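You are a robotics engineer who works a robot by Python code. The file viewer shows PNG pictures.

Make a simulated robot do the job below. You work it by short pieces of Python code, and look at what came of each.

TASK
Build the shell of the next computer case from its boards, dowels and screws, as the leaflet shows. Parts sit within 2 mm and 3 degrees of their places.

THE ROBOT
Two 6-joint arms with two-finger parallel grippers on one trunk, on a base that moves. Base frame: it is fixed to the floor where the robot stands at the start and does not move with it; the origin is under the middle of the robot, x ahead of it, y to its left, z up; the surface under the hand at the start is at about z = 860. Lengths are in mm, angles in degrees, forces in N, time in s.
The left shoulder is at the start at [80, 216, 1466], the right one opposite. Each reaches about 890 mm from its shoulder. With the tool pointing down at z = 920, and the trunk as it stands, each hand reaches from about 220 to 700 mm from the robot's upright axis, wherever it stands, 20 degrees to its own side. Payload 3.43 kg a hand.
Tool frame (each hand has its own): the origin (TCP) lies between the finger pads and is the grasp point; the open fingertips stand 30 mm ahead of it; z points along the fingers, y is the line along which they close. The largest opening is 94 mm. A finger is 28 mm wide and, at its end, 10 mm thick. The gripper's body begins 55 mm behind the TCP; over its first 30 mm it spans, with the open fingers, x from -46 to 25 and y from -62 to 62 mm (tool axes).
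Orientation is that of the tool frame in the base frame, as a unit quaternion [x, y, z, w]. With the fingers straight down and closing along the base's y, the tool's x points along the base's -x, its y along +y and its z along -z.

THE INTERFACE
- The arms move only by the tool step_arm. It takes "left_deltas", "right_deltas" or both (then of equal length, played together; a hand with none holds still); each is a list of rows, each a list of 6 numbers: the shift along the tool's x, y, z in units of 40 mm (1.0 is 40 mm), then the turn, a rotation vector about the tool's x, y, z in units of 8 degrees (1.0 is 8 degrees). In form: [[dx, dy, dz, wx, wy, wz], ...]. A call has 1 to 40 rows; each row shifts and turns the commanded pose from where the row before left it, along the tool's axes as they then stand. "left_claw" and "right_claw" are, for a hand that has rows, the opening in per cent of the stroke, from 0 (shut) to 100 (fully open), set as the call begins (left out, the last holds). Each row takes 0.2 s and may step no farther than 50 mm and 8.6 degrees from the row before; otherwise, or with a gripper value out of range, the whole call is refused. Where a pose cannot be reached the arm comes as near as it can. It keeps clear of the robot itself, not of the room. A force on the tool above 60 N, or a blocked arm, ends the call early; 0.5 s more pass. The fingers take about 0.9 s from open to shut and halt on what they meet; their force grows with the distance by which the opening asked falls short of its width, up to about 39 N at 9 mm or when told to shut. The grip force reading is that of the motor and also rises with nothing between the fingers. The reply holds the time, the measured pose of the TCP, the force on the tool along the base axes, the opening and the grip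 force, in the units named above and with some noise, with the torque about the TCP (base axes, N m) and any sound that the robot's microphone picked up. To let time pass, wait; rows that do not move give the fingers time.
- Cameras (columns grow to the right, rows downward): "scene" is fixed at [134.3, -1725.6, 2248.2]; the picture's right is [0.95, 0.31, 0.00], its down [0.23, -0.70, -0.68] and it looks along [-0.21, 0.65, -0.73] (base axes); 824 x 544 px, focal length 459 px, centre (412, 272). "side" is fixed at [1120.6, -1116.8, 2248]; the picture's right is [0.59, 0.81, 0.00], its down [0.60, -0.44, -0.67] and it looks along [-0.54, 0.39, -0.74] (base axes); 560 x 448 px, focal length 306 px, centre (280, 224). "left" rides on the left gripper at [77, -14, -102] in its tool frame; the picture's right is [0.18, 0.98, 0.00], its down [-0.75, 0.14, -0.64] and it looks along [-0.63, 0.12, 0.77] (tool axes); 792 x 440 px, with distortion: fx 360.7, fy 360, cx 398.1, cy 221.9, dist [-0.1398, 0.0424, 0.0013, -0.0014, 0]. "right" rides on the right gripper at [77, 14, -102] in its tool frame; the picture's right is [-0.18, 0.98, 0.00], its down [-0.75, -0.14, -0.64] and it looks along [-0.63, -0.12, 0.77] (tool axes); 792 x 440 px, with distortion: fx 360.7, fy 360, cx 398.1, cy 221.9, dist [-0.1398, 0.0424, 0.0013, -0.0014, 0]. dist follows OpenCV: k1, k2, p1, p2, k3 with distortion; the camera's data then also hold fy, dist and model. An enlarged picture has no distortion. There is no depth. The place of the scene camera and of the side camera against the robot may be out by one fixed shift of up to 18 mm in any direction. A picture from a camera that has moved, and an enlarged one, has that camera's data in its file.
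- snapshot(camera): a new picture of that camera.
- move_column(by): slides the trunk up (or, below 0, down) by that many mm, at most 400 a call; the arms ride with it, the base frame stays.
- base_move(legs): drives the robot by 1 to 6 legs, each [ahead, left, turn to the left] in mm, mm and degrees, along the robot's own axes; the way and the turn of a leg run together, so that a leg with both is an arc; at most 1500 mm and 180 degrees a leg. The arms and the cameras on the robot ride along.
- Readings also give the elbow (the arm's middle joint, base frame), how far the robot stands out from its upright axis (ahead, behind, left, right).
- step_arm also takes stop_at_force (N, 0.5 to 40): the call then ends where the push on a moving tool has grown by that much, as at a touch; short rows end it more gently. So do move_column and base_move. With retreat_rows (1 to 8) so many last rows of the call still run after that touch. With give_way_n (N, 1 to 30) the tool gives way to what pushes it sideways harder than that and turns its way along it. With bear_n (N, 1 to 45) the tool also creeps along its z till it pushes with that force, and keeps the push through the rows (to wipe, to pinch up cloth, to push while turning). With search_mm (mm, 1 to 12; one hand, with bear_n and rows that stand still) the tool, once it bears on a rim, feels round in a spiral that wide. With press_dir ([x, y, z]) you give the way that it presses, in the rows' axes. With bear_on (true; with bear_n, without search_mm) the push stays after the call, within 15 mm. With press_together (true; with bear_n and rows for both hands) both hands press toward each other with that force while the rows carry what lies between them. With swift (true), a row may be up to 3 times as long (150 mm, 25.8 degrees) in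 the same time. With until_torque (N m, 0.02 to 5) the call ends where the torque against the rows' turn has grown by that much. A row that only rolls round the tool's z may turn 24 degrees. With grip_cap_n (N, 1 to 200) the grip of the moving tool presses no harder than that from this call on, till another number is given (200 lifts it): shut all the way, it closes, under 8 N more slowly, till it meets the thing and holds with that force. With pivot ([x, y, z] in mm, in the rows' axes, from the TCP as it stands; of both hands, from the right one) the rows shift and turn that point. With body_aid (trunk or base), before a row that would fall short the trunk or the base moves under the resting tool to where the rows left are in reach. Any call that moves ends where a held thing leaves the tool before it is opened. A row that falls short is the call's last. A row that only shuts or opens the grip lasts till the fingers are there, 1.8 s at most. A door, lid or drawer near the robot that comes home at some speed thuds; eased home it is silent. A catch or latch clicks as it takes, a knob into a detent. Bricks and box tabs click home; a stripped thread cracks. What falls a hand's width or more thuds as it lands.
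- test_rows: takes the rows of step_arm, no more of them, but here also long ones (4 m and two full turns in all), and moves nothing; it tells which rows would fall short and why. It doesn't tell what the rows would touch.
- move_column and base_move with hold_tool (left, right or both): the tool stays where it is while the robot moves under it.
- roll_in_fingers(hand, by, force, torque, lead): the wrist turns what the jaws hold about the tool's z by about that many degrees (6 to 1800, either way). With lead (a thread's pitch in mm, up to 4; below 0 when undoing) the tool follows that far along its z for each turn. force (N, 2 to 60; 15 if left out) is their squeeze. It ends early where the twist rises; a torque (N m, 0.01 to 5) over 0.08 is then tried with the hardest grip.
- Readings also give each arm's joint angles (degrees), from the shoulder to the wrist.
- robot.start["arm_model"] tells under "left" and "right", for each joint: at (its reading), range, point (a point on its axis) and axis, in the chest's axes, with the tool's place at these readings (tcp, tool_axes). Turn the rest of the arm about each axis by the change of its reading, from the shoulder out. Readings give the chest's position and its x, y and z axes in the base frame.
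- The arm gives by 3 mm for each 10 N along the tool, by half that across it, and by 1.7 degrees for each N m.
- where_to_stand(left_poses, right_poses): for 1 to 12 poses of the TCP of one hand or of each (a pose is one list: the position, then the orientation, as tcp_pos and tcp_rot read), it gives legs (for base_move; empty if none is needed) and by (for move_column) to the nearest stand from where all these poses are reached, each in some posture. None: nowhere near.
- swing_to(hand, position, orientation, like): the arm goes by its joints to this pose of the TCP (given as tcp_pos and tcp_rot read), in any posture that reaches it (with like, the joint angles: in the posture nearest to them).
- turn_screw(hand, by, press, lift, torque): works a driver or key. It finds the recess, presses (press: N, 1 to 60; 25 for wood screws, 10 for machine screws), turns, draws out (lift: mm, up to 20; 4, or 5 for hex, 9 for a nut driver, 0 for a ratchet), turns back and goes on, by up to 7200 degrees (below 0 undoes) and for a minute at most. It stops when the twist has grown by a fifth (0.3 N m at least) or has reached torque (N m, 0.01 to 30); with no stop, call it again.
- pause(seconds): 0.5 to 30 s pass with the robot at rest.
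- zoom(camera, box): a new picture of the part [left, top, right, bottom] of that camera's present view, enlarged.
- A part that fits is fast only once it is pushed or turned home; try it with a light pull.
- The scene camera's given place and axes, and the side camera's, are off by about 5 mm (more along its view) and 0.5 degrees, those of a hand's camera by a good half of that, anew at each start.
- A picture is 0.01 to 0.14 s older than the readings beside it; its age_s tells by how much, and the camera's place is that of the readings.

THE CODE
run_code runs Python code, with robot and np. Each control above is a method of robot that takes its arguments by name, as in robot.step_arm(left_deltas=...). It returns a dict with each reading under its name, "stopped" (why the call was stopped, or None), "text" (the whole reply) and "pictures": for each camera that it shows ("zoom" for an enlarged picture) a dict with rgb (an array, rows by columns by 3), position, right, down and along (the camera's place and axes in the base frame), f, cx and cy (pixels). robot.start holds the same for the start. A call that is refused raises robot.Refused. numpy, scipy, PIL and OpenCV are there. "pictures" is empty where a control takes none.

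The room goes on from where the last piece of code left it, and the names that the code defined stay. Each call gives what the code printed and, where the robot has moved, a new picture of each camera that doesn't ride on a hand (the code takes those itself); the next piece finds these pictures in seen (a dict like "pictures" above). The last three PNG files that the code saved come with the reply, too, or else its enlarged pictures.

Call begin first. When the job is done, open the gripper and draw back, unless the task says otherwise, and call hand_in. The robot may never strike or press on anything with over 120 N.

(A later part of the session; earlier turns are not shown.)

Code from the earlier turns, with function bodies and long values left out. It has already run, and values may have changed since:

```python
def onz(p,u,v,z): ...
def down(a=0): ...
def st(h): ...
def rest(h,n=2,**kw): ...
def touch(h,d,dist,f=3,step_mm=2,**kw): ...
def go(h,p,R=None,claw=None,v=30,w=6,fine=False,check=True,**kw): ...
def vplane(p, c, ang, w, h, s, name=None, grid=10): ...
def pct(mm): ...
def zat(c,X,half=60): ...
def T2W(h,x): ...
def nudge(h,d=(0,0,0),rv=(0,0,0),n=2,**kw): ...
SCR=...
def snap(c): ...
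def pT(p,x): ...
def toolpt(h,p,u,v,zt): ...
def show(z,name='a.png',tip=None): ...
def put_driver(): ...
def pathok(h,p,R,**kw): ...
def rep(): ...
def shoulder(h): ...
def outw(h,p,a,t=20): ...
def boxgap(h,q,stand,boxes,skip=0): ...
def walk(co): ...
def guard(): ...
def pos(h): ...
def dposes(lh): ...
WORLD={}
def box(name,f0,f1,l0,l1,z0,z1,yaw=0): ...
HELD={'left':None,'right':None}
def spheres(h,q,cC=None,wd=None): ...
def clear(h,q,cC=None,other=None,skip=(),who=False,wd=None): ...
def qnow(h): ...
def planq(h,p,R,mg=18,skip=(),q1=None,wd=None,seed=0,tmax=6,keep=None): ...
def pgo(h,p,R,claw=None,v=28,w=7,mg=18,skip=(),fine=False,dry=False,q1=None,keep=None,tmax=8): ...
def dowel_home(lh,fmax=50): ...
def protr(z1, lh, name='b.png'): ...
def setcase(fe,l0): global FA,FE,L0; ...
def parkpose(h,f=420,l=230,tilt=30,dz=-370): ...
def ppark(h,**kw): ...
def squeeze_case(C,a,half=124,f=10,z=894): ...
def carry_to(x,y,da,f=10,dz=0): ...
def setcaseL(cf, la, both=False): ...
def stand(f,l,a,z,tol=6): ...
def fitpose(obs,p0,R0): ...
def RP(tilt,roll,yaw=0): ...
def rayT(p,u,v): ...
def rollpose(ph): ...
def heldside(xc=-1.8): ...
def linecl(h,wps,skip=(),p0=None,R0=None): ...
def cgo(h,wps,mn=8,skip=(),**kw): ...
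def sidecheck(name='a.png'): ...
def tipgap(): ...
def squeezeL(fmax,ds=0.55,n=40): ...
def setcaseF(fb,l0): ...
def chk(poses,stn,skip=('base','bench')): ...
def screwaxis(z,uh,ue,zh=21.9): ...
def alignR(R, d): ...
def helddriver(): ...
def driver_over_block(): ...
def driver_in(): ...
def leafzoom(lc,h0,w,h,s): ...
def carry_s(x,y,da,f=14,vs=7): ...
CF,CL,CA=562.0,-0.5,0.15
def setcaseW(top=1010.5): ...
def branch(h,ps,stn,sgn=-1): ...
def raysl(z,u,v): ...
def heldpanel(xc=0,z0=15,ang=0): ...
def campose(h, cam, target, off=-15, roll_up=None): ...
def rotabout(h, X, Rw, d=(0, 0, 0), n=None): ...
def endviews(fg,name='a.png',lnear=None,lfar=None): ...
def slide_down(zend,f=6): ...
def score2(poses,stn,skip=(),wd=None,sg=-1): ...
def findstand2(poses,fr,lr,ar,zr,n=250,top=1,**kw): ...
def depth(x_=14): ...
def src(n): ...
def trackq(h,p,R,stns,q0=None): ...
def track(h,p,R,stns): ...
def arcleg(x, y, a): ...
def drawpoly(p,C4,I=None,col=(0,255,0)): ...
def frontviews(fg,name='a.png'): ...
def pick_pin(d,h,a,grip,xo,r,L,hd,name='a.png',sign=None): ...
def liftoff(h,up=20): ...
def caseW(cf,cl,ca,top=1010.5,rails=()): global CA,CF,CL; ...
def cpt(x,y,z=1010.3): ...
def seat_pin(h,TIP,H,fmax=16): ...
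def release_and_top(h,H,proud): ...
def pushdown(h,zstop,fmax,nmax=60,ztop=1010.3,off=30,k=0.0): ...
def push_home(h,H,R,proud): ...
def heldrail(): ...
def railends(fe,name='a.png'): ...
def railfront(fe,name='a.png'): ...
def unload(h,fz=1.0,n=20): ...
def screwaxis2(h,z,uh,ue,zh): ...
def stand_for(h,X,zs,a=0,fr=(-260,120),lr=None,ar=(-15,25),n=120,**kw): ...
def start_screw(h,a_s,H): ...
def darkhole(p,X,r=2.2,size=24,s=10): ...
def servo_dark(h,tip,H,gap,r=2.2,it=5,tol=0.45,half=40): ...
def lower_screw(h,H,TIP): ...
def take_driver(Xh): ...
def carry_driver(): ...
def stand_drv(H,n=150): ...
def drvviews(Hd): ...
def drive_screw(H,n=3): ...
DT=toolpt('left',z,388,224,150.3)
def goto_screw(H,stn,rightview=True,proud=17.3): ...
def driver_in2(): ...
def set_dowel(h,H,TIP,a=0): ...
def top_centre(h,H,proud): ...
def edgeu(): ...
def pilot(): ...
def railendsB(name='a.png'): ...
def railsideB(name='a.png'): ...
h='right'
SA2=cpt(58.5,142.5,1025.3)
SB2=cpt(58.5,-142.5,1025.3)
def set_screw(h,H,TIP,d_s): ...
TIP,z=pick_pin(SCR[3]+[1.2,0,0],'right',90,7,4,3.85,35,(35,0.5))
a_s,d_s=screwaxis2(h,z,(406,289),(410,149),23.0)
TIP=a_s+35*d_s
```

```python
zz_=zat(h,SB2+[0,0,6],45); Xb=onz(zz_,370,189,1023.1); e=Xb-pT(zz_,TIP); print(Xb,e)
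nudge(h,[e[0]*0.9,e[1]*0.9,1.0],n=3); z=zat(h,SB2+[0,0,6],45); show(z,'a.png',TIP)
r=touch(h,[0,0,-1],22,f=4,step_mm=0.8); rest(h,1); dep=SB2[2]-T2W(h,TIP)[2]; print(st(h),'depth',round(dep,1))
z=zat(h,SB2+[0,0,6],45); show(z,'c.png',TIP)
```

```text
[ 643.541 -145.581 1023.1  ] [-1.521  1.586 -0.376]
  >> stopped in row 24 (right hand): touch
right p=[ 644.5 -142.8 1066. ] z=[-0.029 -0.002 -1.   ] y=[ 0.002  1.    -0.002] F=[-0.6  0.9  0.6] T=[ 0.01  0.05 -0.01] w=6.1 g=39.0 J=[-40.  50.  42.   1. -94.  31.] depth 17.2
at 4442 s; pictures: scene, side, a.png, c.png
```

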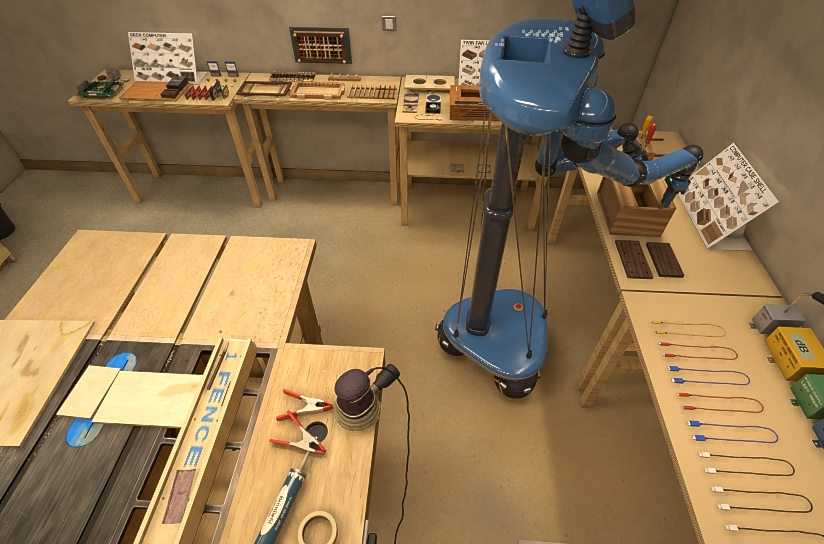

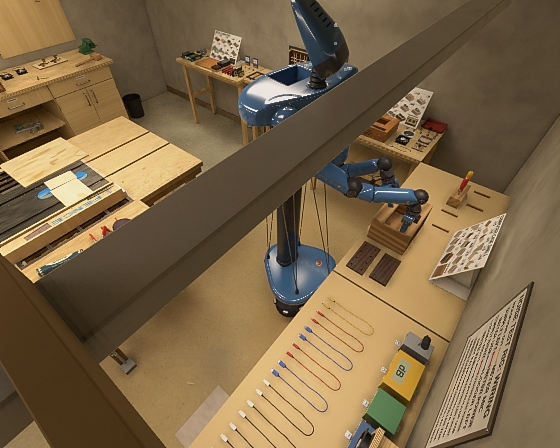

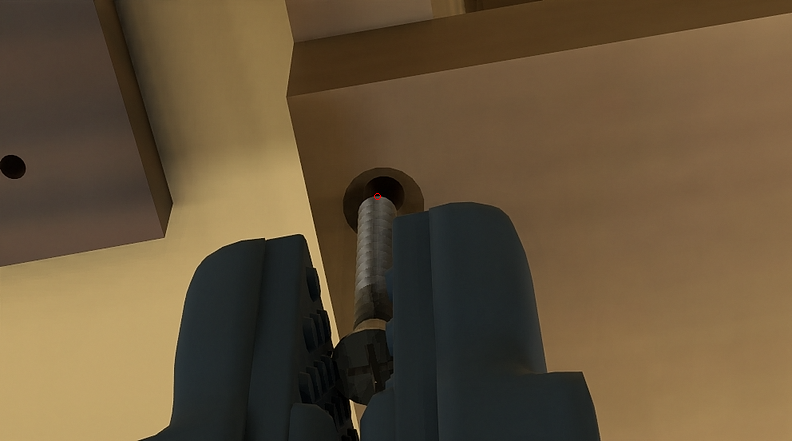

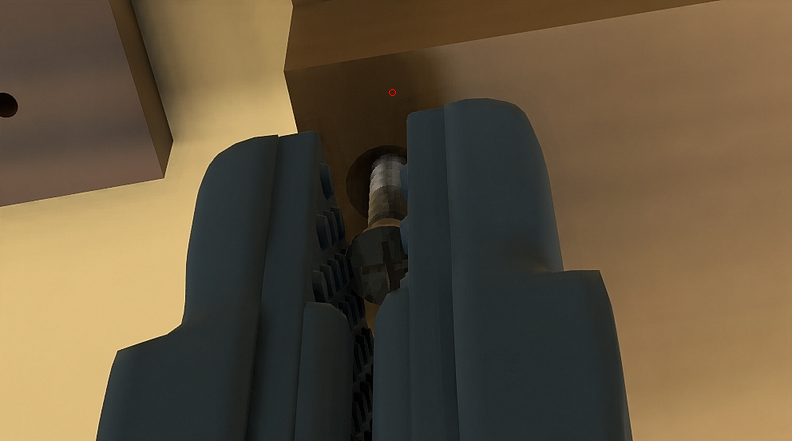

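```python
z=start_screw(h,a_s+17*d_s,SB2); box('scrB',SB2[0]-5,SB2[0]+5,SB2[1]-5,SB2[1]+5,1025,1044)
ppark('right',claw=pct(36)); print(pos('right'),pos('left'))
stand(105,170,0,1503); h='left'
pgo(h,[785,468,1110],down(90),claw=pct(56)); rest(h,2)
z=zat(h,[785,468,1056],60); show(z,'a.png'); print(st(h))
```

```text
right p=[ 646.1 -144.3 1064.7] z=[-0.024 -0.005 -1.   ] y=[ 0.498  0.867 -0.016] F=[0.2 0.5 8. ] T=[-0.    0.03  0.07] w=6.5 g=39.2 J=[-40.  50.  42.   0. -94.  61.]
  right via1 21 rows, tcp box [ 452. -530. 1083.] [ 670. -142. 1129.]
[ 449.984 -530.856 1127.8  ] [ 526.107  -75.626 1130.4  ]
col None  1501.1
drive None  [104.5 178.3  -0.1]
left p=[ 786.3  470.4 1111.2] z=[-0.001  0.002 -1.   ] y=[-1.     0.005  0.001] F=[-0.3  0.6 -0.4] T=[-0.01  0.   -0.03] w=56.2 g=0.1 J=[   7.   47.   56.   -0. -103.   83.]
at 4462 s; pictures: scene, side, b.png, a.png
```

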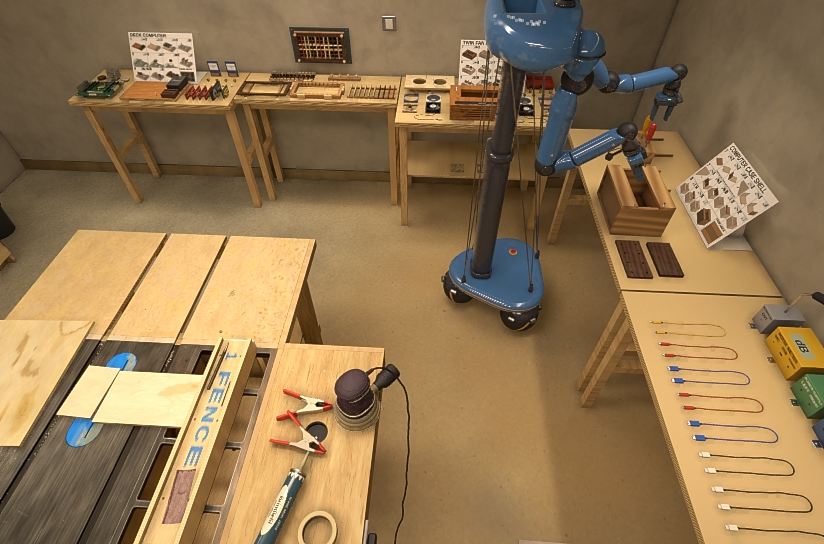

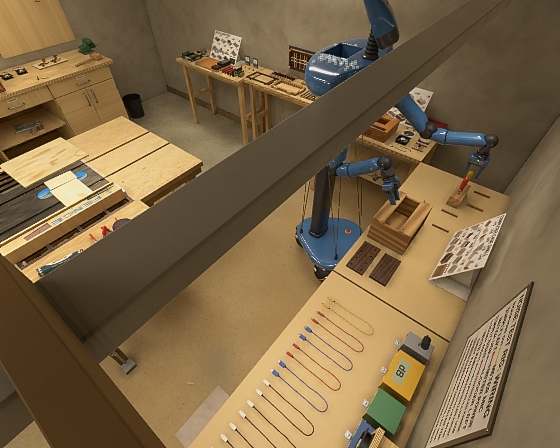

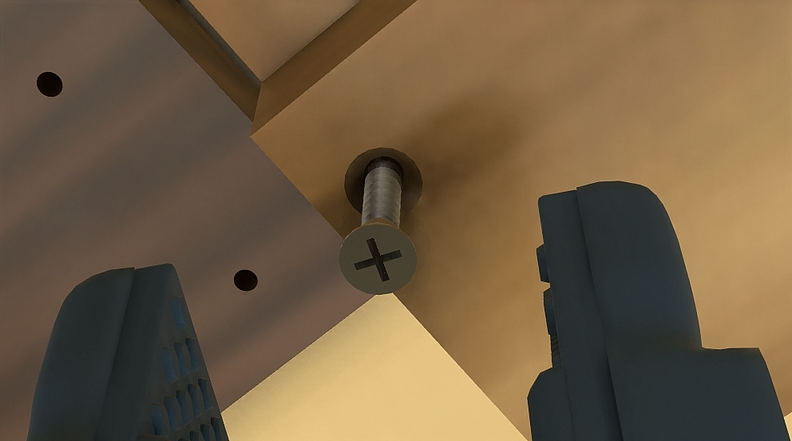

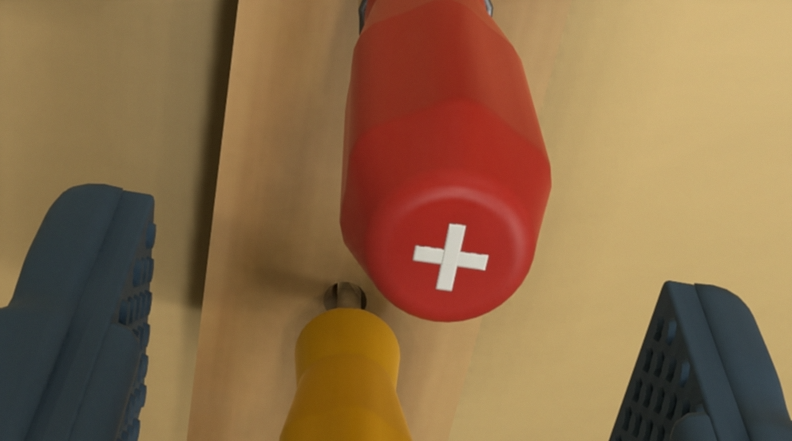

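```python
Xh=onz(z,450,257,1056); print(Xh)
z=take_driver(Xh); print(DT)
```

```text
[ 776.731  471.267 1056.   ]
[ 778.926  469.916 1022.   ]
left p=[ 779.1  467.7 1022.4] z=[ 0.009  0.002 -1.   ] y=[-1.     0.008 -0.009] F=[ 1.9  0.4 -0.2] T=[ 0.02 -0.13  0.04] w=28.8 g=38.8 J=[  7.  45.  44.  -0. -88.  82.]
left p=[ 777.2  470.3 1107.1] z=[ 0.003  0.002 -1.   ] y=[-1.     0.005 -0.003] F=[ 0.3 -0.6 -0.5] T=[ 0.04  0.02 -0.01] w=28.8 g=38.8 J=[   7.   44.   60.   -0. -104.   82.]
[ -1.099   0.944 150.3  ]
at 4481 s; pictures: scene, side, a.png
```

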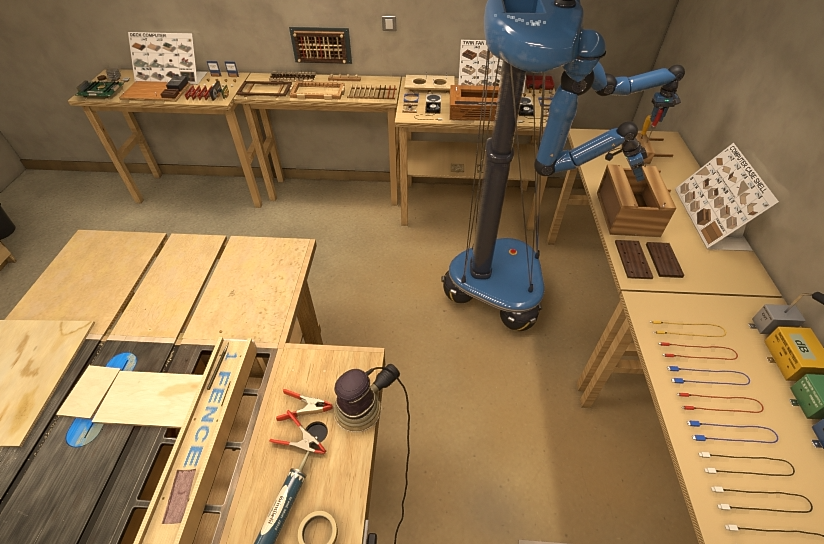

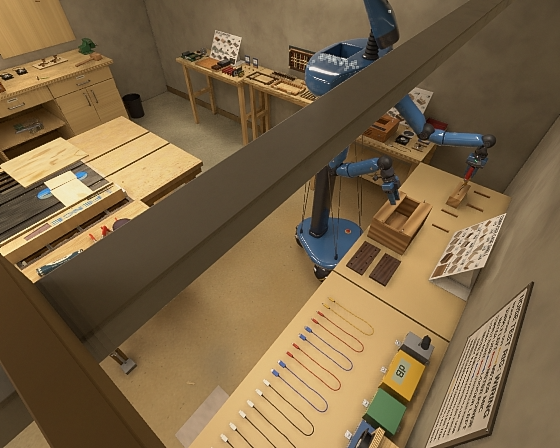

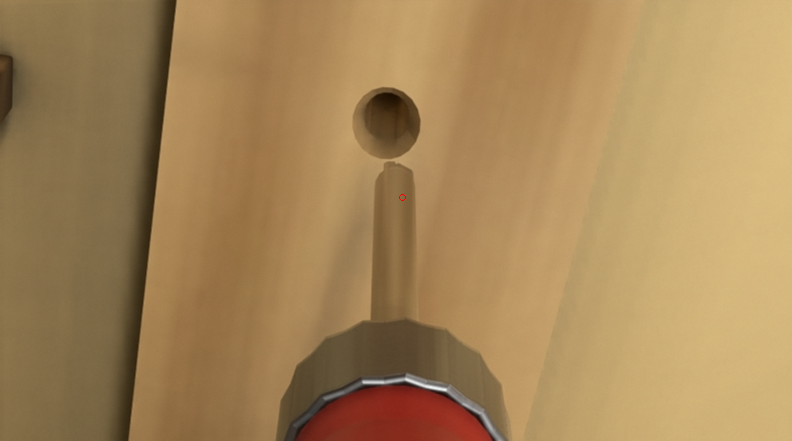

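```python
DT=toolpt('left',z,395,168,157.0); print(DT); HELD['left']=helddriver()
z=goto_screw(SA2,(SA2[0]-534-103,SA2[1]+101,4,1503))
```

```text
[  0.921  -0.533 157.   ]
drive None  [  9.3 245.8   4.1]
  left via2 35 rows, tcp box [ 414.  142. 1086.] [ 698.  533. 1220.]
left p=[ 651.9  142.6 1220.2] z=[ 0.002 -0.002 -1.   ] y=[-0.     1.    -0.002] F=[-0.2 -0.6 -0.2] T=[-0.03 -0.    0.01] w=28.8 g=39.0 J=[ -33.   64.   41.    0. -105.   29.]
  right via3 17 rows, tcp box [ 445.    5. 1078.] [ 650.   44. 1132.]
at 4504 s; pictures: scene, side, a.png, b.png
```

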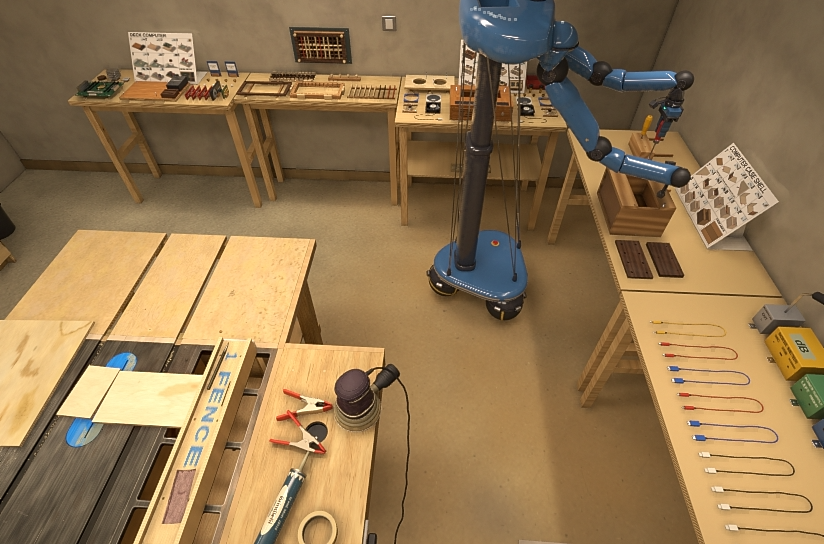

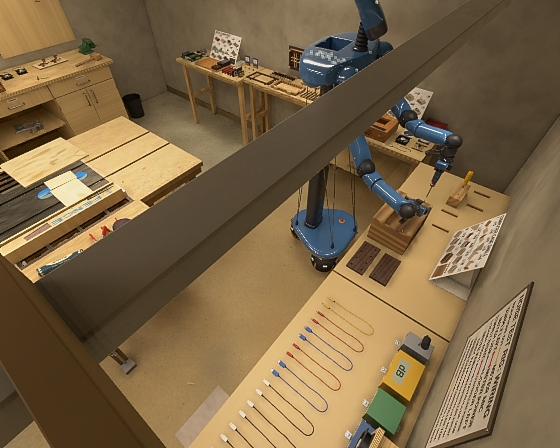

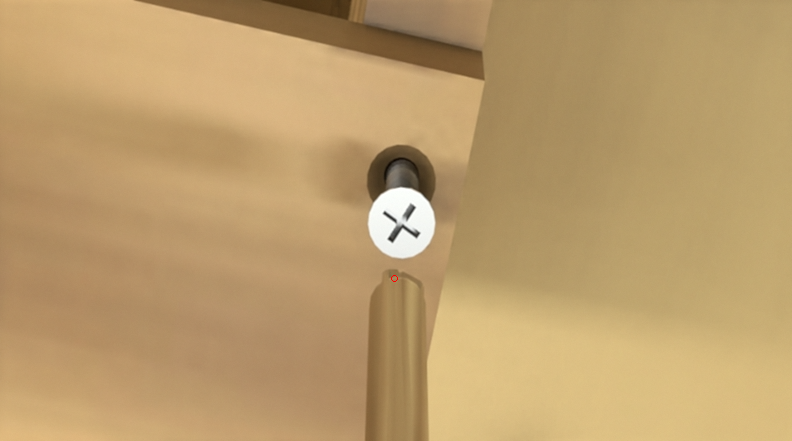

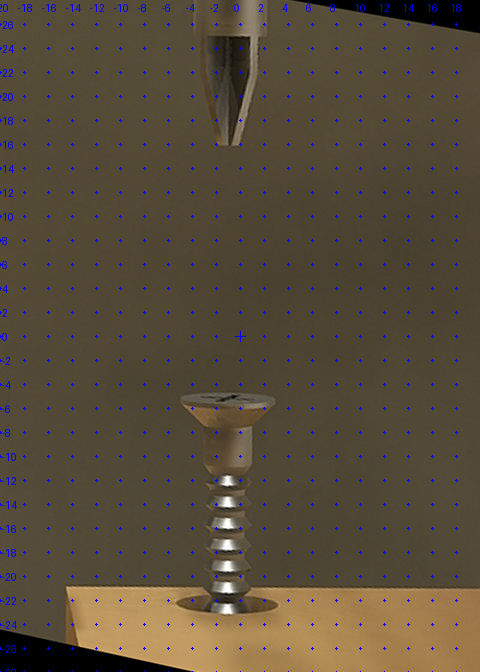

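```python
Xs=onz(z,401,223,1042.5); e=Xs-pT(z,DT); print(Xs,e)
nudge('left',[0,0.4,-15.7],n=3); print(st('left')); z=drvviews(SA2+[0,0,17.3])
```

```text
[ 650.827  142.294 1042.5  ] [ -0.255   0.552 -19.902]
left p=[ 651.6  142.2 1204.5] z=[ 0.002 -0.002 -1.   ] y=[-0.     1.    -0.002] F=[-0.4 -0.1 -1.3] T=[ 0.02 -0.01  0.  ] w=28.7 g=39.3 J=[ -33.   64.   40.    0. -103.   29.]
at 4505 s; pictures: scene, side, a.png, b.png
```

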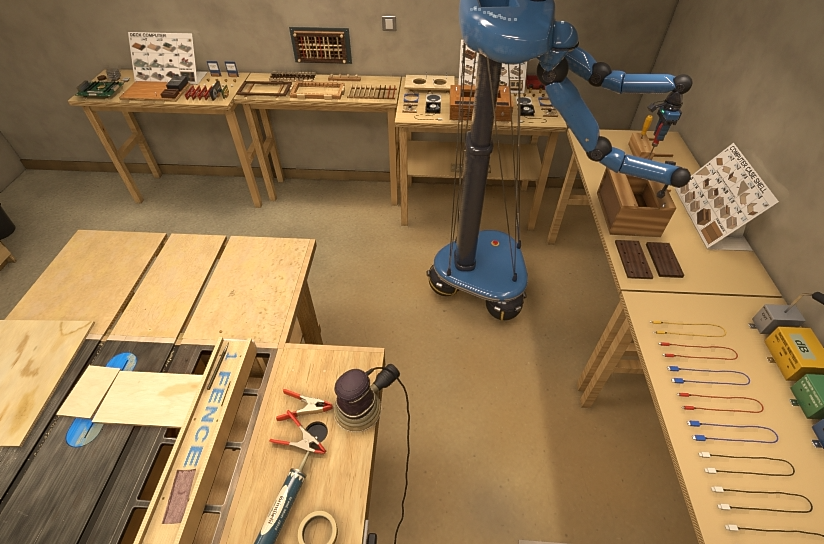

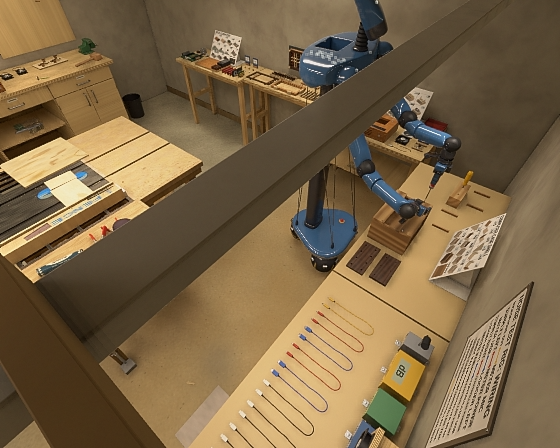

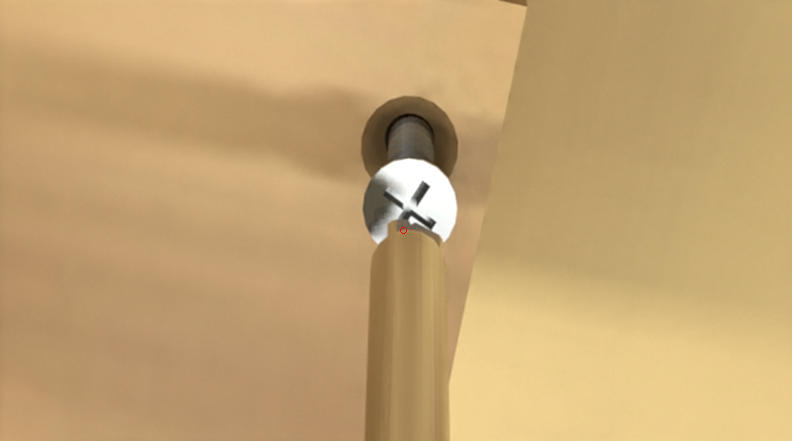

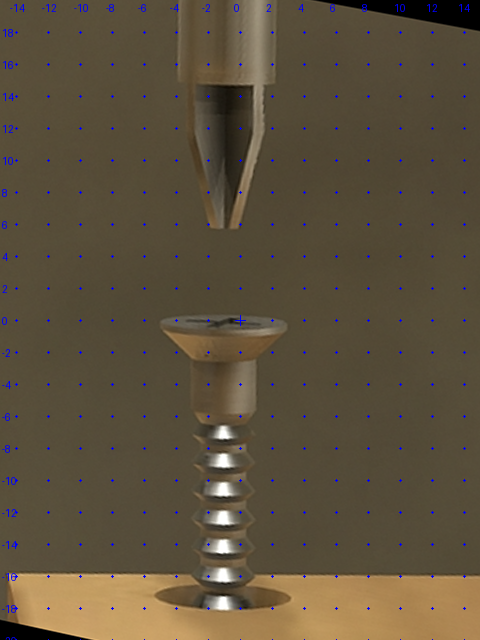

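```python
z=drive_screw(SA2,2)
```

```text
turn 57 s: turned: 930.0
left p=[ 648.8  140.5 1189.9] z=[-0.006  0.001 -1.   ] y=[ 0.436 -0.9   -0.004] F=[-0.   0.2  5.1] T=[-0.   -0.05  0.01] w=26.8 g=38.5 J=[ -34.   63.   37.    0. -101. -125.]
turn 46 s: turned: 1031.0
left p=[ 649.   141.6 1182.6] z=[-0.002 -0.009 -1.   ] y=[ 0.669 -0.743  0.005] F=[ 1.8 -1.8  5.3] T=[-0.1  -0.14  0.01] w=26.8 g=39.0 J=[ -33.   62.   39.    0. -100. -109.]
at 4608 s; pictures: scene, side, a.png, b.png
```

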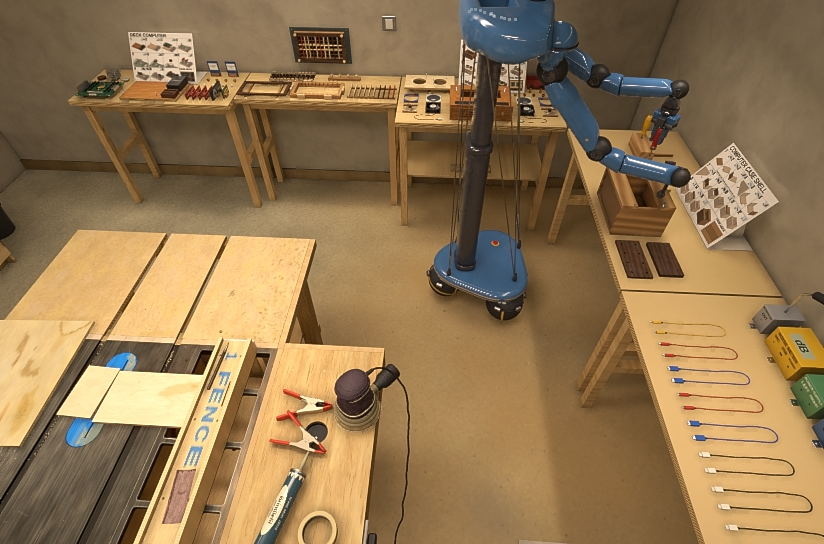

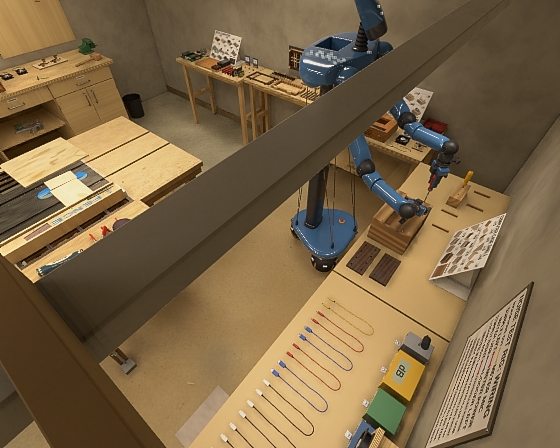

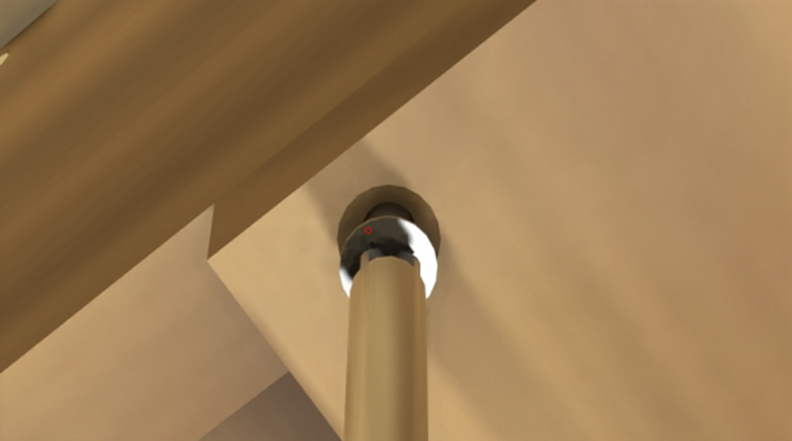

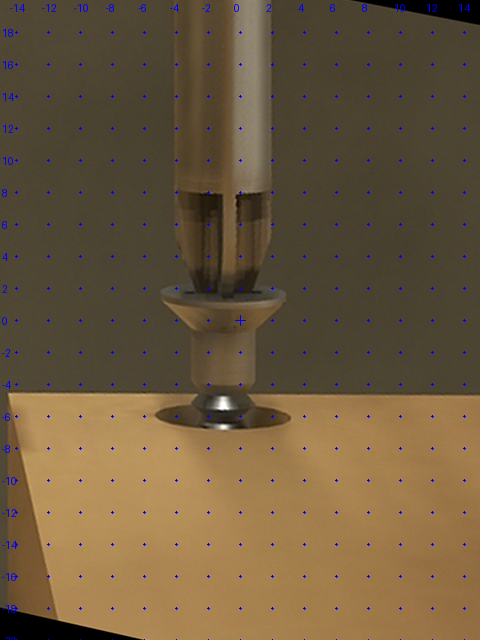

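```python
z=drive_screw(SA2,2)
```

```text
turn 54 s: turned: 1200.0
left p=[ 649.3  142.2 1173.7] z=[ 0.005 -0.007 -1.   ] y=[ 0.882 -0.47   0.007] F=[ 1.5 -1.2  5.4] T=[-0.13 -0.15  0.02] w=26.8 g=38.7 J=[-33.  62.  38.   0. -99. -89.]
turn 20 s: turned: 434.0 | stopped: the twist has grown
left p=[ 649.   142.  1172.5] z=[-0.003  0.001 -1.   ] y=[ 0.958 -0.286 -0.003] F=[-0.7  0.3  4.2] T=[ 0.03  0.24 -0.02] w=26.8 g=38.6 J=[-34.  62.  36.   0. -99. -77.]
at 4682 s; pictures: scene, side, a.png, b.png
```

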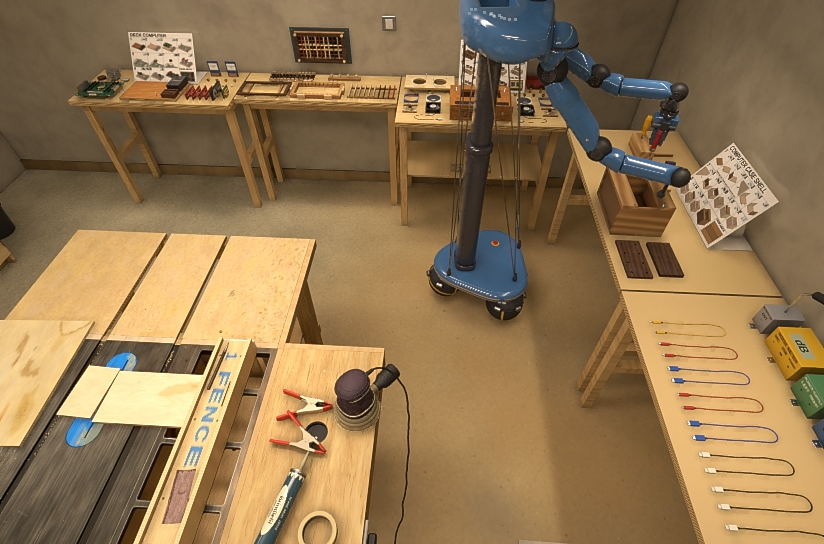

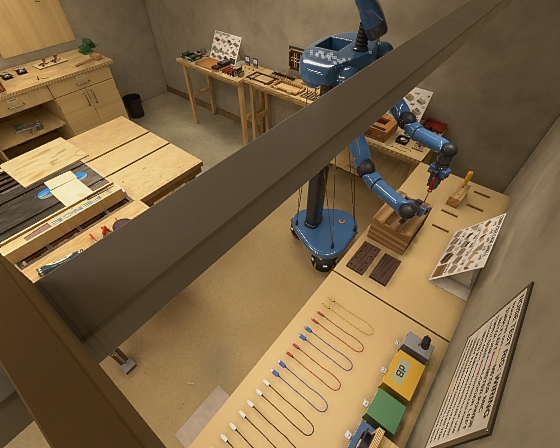

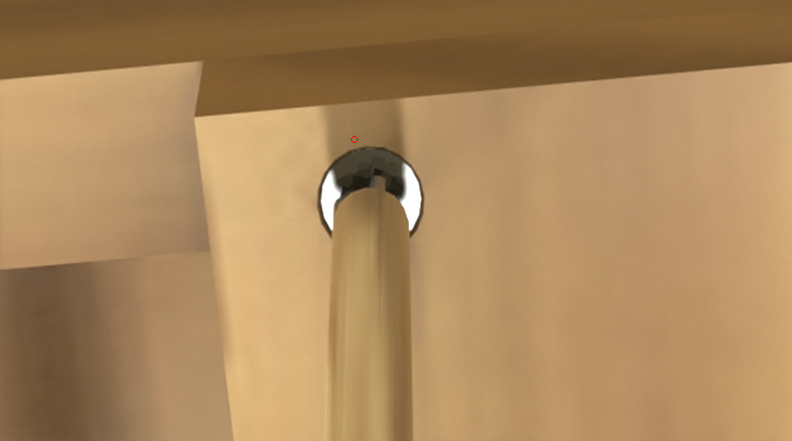

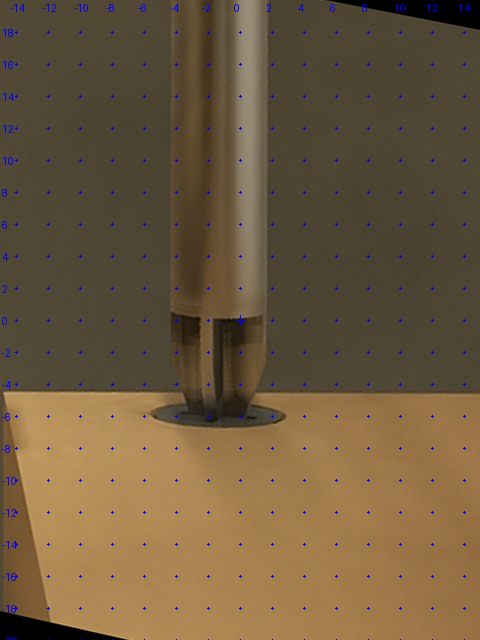

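```python
nudge('left',[0,0,10],n=1); nudge('left',[0,0,25],n=1); WORLD.pop('scrA',None)
go('left',pos('left'),down(0),w=8); rest('left',2)
DT=np.array([-1.1,0.9,150.0]); HELD['left']=helddriver()
z=zat('left',T2W('left',[0,0,145]),32); show(z,'c.png',DT)
SB2=np.array([643.5,-144.6,1025.3]); box('scrB',SB2[0]-5,SB2[0]+5,SB2[1]-5,SB2[1]+5,1025,1044)
z=goto_screw(SB2,(SB2[0]-534-103,SB2[1]+101,4,1503))
```

```text
right via1 16 rows, tcp box [ 445.    8. 1083.] [ 651.   73. 1133.]
  left via3 35 rows, tcp box [ 410.  141. 1102.] [ 701.  535. 1206.]
drive None  [  8.7 -50.4   4.2]
  left via3 39 rows, tcp box [ 405. -146. 1141.] [ 728.  254. 1217.]
left p=[ 642.4 -146.8 1214.1] z=[-0.001  0.008 -1.   ] y=[-0.     1.     0.008] F=[ 0.5 -0.4 -0.8] T=[-0.01  0.   -0.01] w=27.0 g=38.7 J=[ -34.   62.   44.   -0. -106.   29.]
at 4717 s; pictures: scene, side, c.png, a.png, b.png
```

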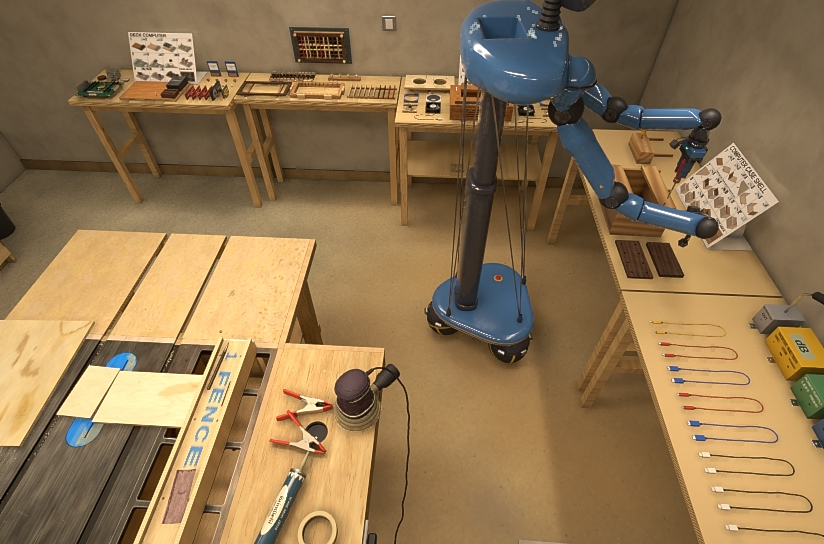

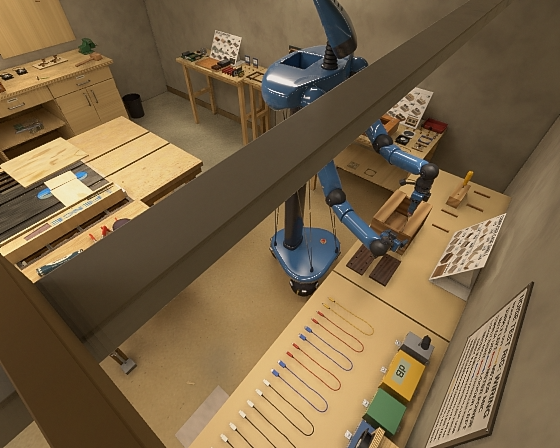

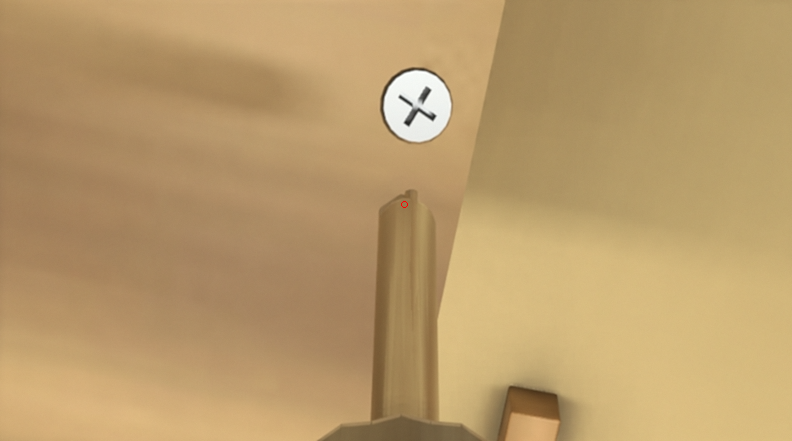

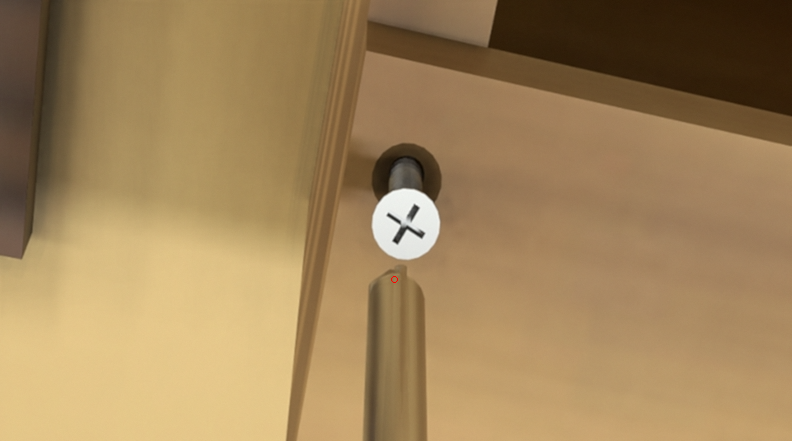

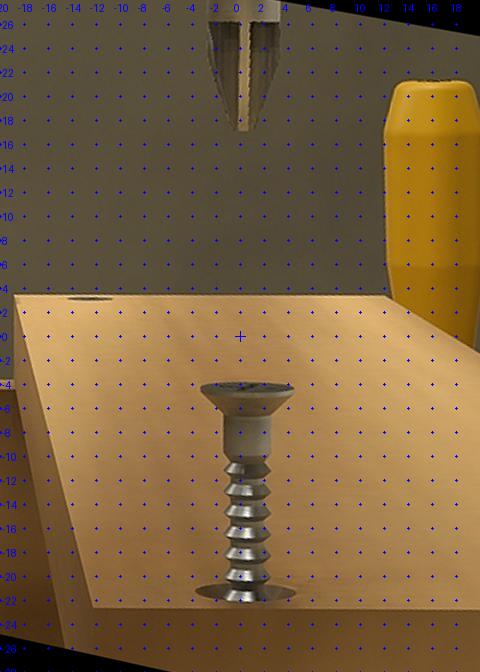

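```python
nudge('left',[0.3,1.0,-15.8],n=3); print(st('left')); z=drvviews(SB2+[0,0,17.3])
```

```text
left p=[ 644.2 -146.7 1196.6] z=[-0.001  0.008 -1.   ] y=[-0.     1.     0.008] F=[ 0.2 -0.4 -1. ] T=[ 0.   -0.03 -0.02] w=27.0 g=38.7 J=[ -34.   62.   42.   -0. -104.   29.]
at 4718 s; pictures: scene, side, a.png, b.png
```

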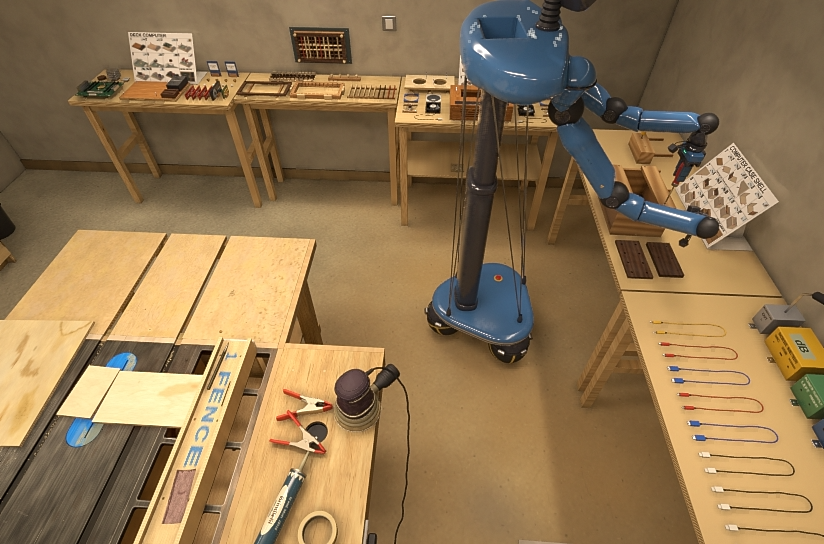

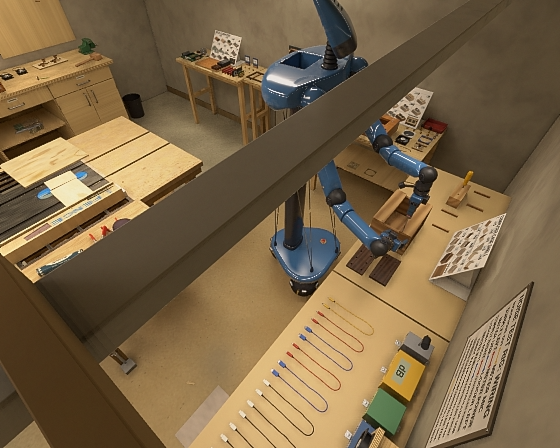

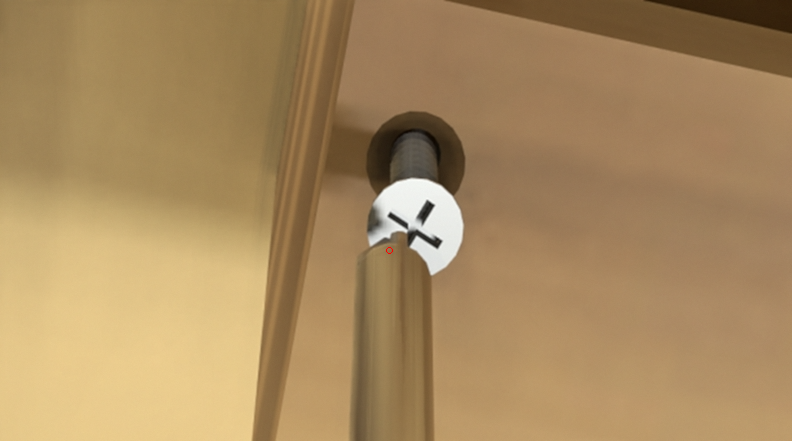

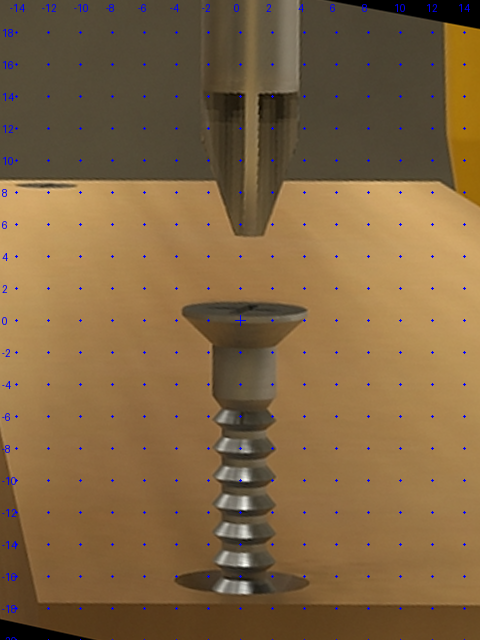

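```python
nudge('left',[-0.2,1.5,0.4],n=3); z=zat('left',SB2+[0,0,17.3],24); show(z,'c.png',DT)
z=drive_screw(SB2,2)
```

```text
turn 57 s: turned: 982.0
left p=[ 642.2 -144.2 1186. ] z=[ 0.006  0.    -1.   ] y=[ 0.422 -0.907  0.002] F=[ 1.5 -0.9  5.4] T=[-0.15 -0.18  0.04] w=27.0 g=39.0 J=[ -33.   60.   43.   -0. -103. -126.]
turn 51 s: turned: 1029.0
left p=[ 642.3 -143.  1179.2] z=[-0.001 -0.006 -1.   ] y=[ 0.653 -0.757  0.004] F=[ 0.  -0.3  3.8] T=[-0.15 -0.22 -0.01] w=27.0 g=39.0 J=[ -33.   60.   43.    0. -102. -110.]
at 4827 s; pictures: scene, side, c.png, a.png, b.png
```

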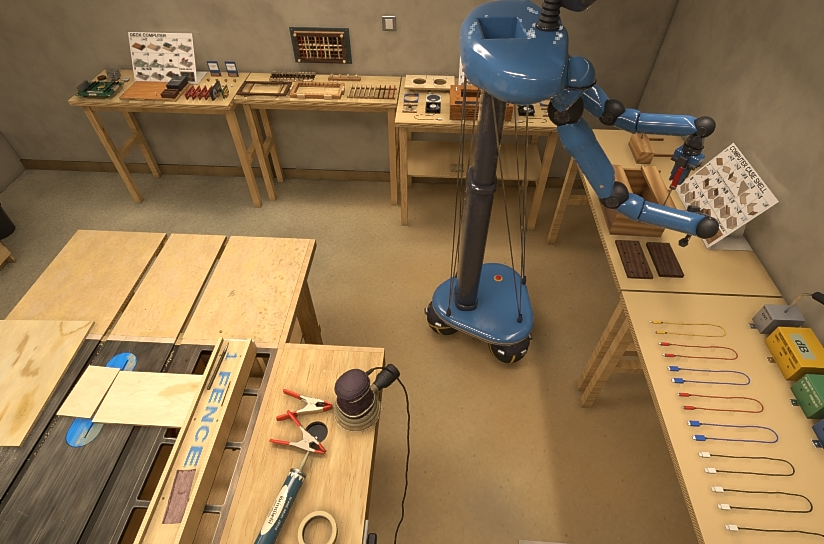

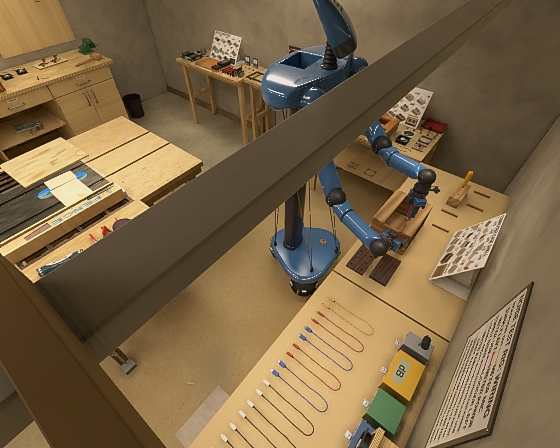

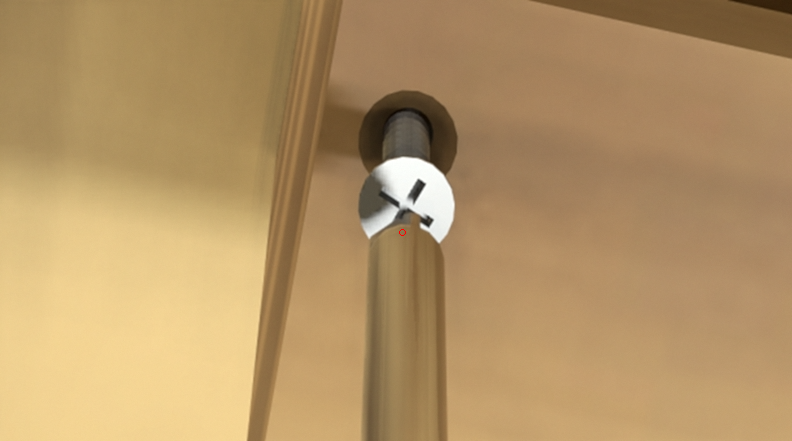

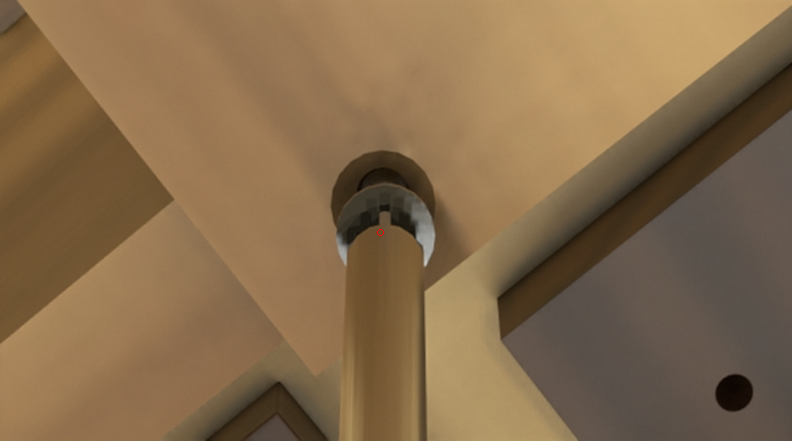

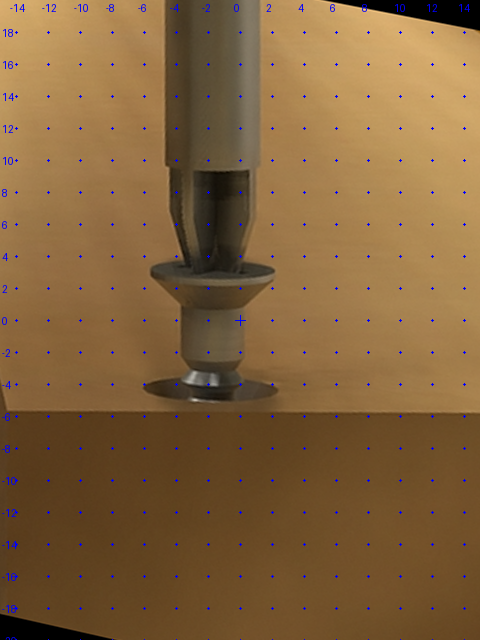

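```python
z=drive_screw(SB2,2)
```

```text
turn 45 s: turned: 970.0
left p=[ 643.1 -143.7 1175.9] z=[-0.002  0.006 -1.   ] y=[ 0.841 -0.542 -0.005] F=[-0.2 -0.8  4.5] T=[-0.09 -0.13 -0.01] w=27.0 g=38.6 J=[ -33.   61.   40.   -0. -101.  -94.]
turn 32 s: turned: 638.0 | stopped: the twist has grown
left p=[ 642.8 -142.9 1172.2] z=[ 0.003 -0.    -1.   ] y=[0.98  0.198 0.003] F=[-2.2 -0.2  4.4] T=[ 0.    0.24 -0.01] w=27.1 g=38.9 J=[ -33.   60.   42.    0. -102.  -50.]
at 4904 s; pictures: scene, side, a.png, b.png
```

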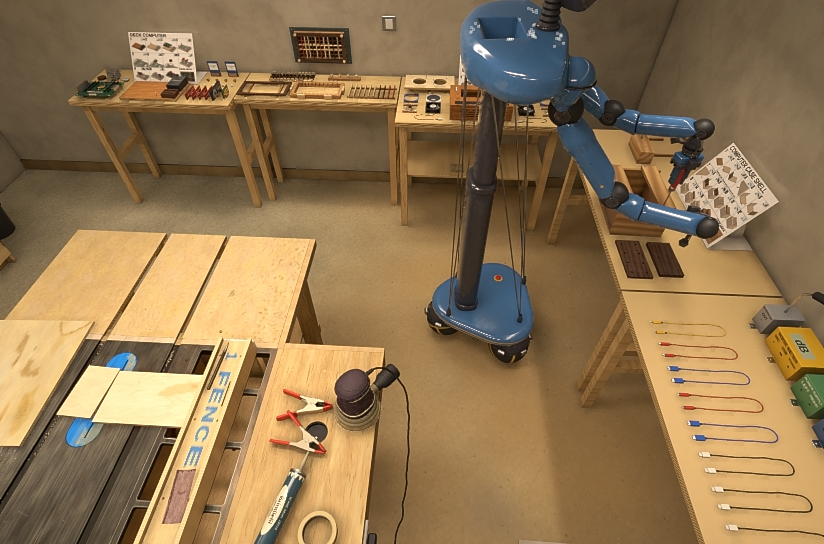

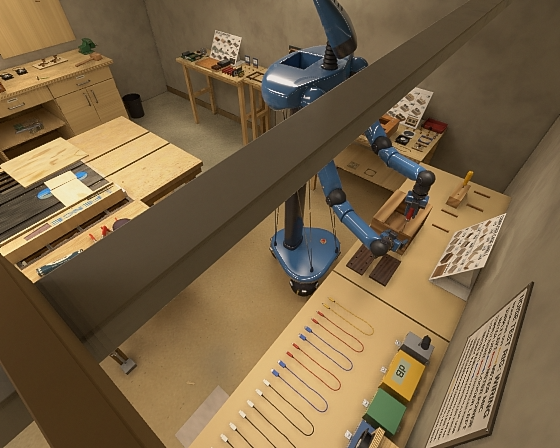

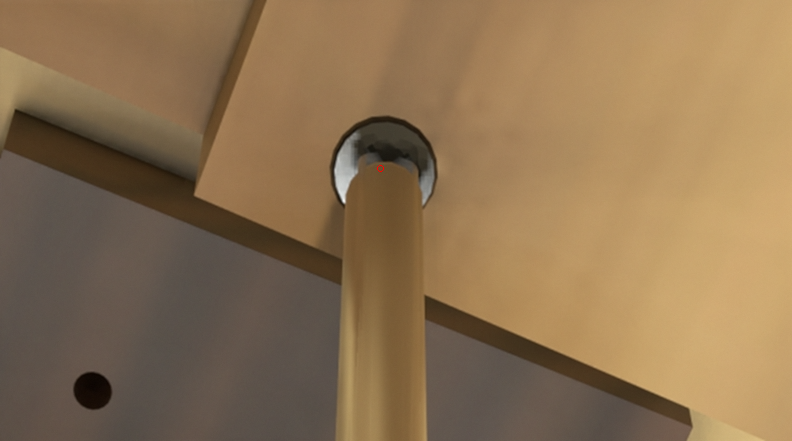

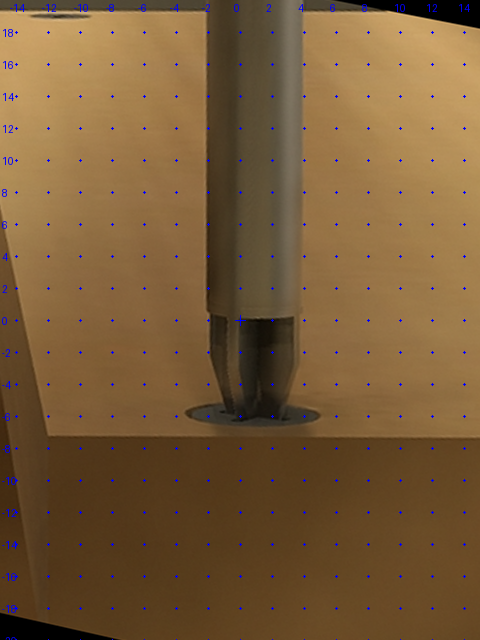

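```python
nudge('left',[0,0,10],n=1); nudge('left',[0,0,25],n=1); WORLD.pop('scrB',None)
go('left',pos('left'),down(0),w=8); rest('left',2)
z=zat('left',T2W('left',[0,0,145]),32); show(z,'c.png',DT)
ppark('right',claw=pct(36)); carry_driver()
try:
    P,R=campose('right',cpt(-20,-400,1030),cpt(0,-150,930),-16); pgo('right',P,R,claw=pct(90)); rest('right',2)
    p=snap('right'); vplane(p,cpt(0,-150,942),90+CA,250,190,4,'a.png',grid=0)
except Exception as ex: print(ex)
ppark('right',claw=pct(36))
stand(105,170,0,1503)
ok=driver_over_block(); print(ok,st('left'))
```

```text
left via3 38 rows, tcp box [ 409. -144. 1153.] [ 743.  240. 1230.]
drive None  [109.8 175.8   0.8]
   servo [-2.71  0.11 -5.17] 4.53
   servo [-2.88  0.68 -2.05] 5.45
   servo [ 1.18 -0.36  0.33] 5.04
True left p=[ 783.5  465.4 1093.6] z=[-0.004  0.002 -1.   ] y=[-1.     0.002  0.004] F=[ 0.6 -0.9 -0.9] T=[-0.   -0.01  0.  ] w=27.1 g=38.8 J=[   6.   46.   54.   -0. -100.   83.]
at 4939 s; pictures: scene, side, c.png, a.png, b.png
```

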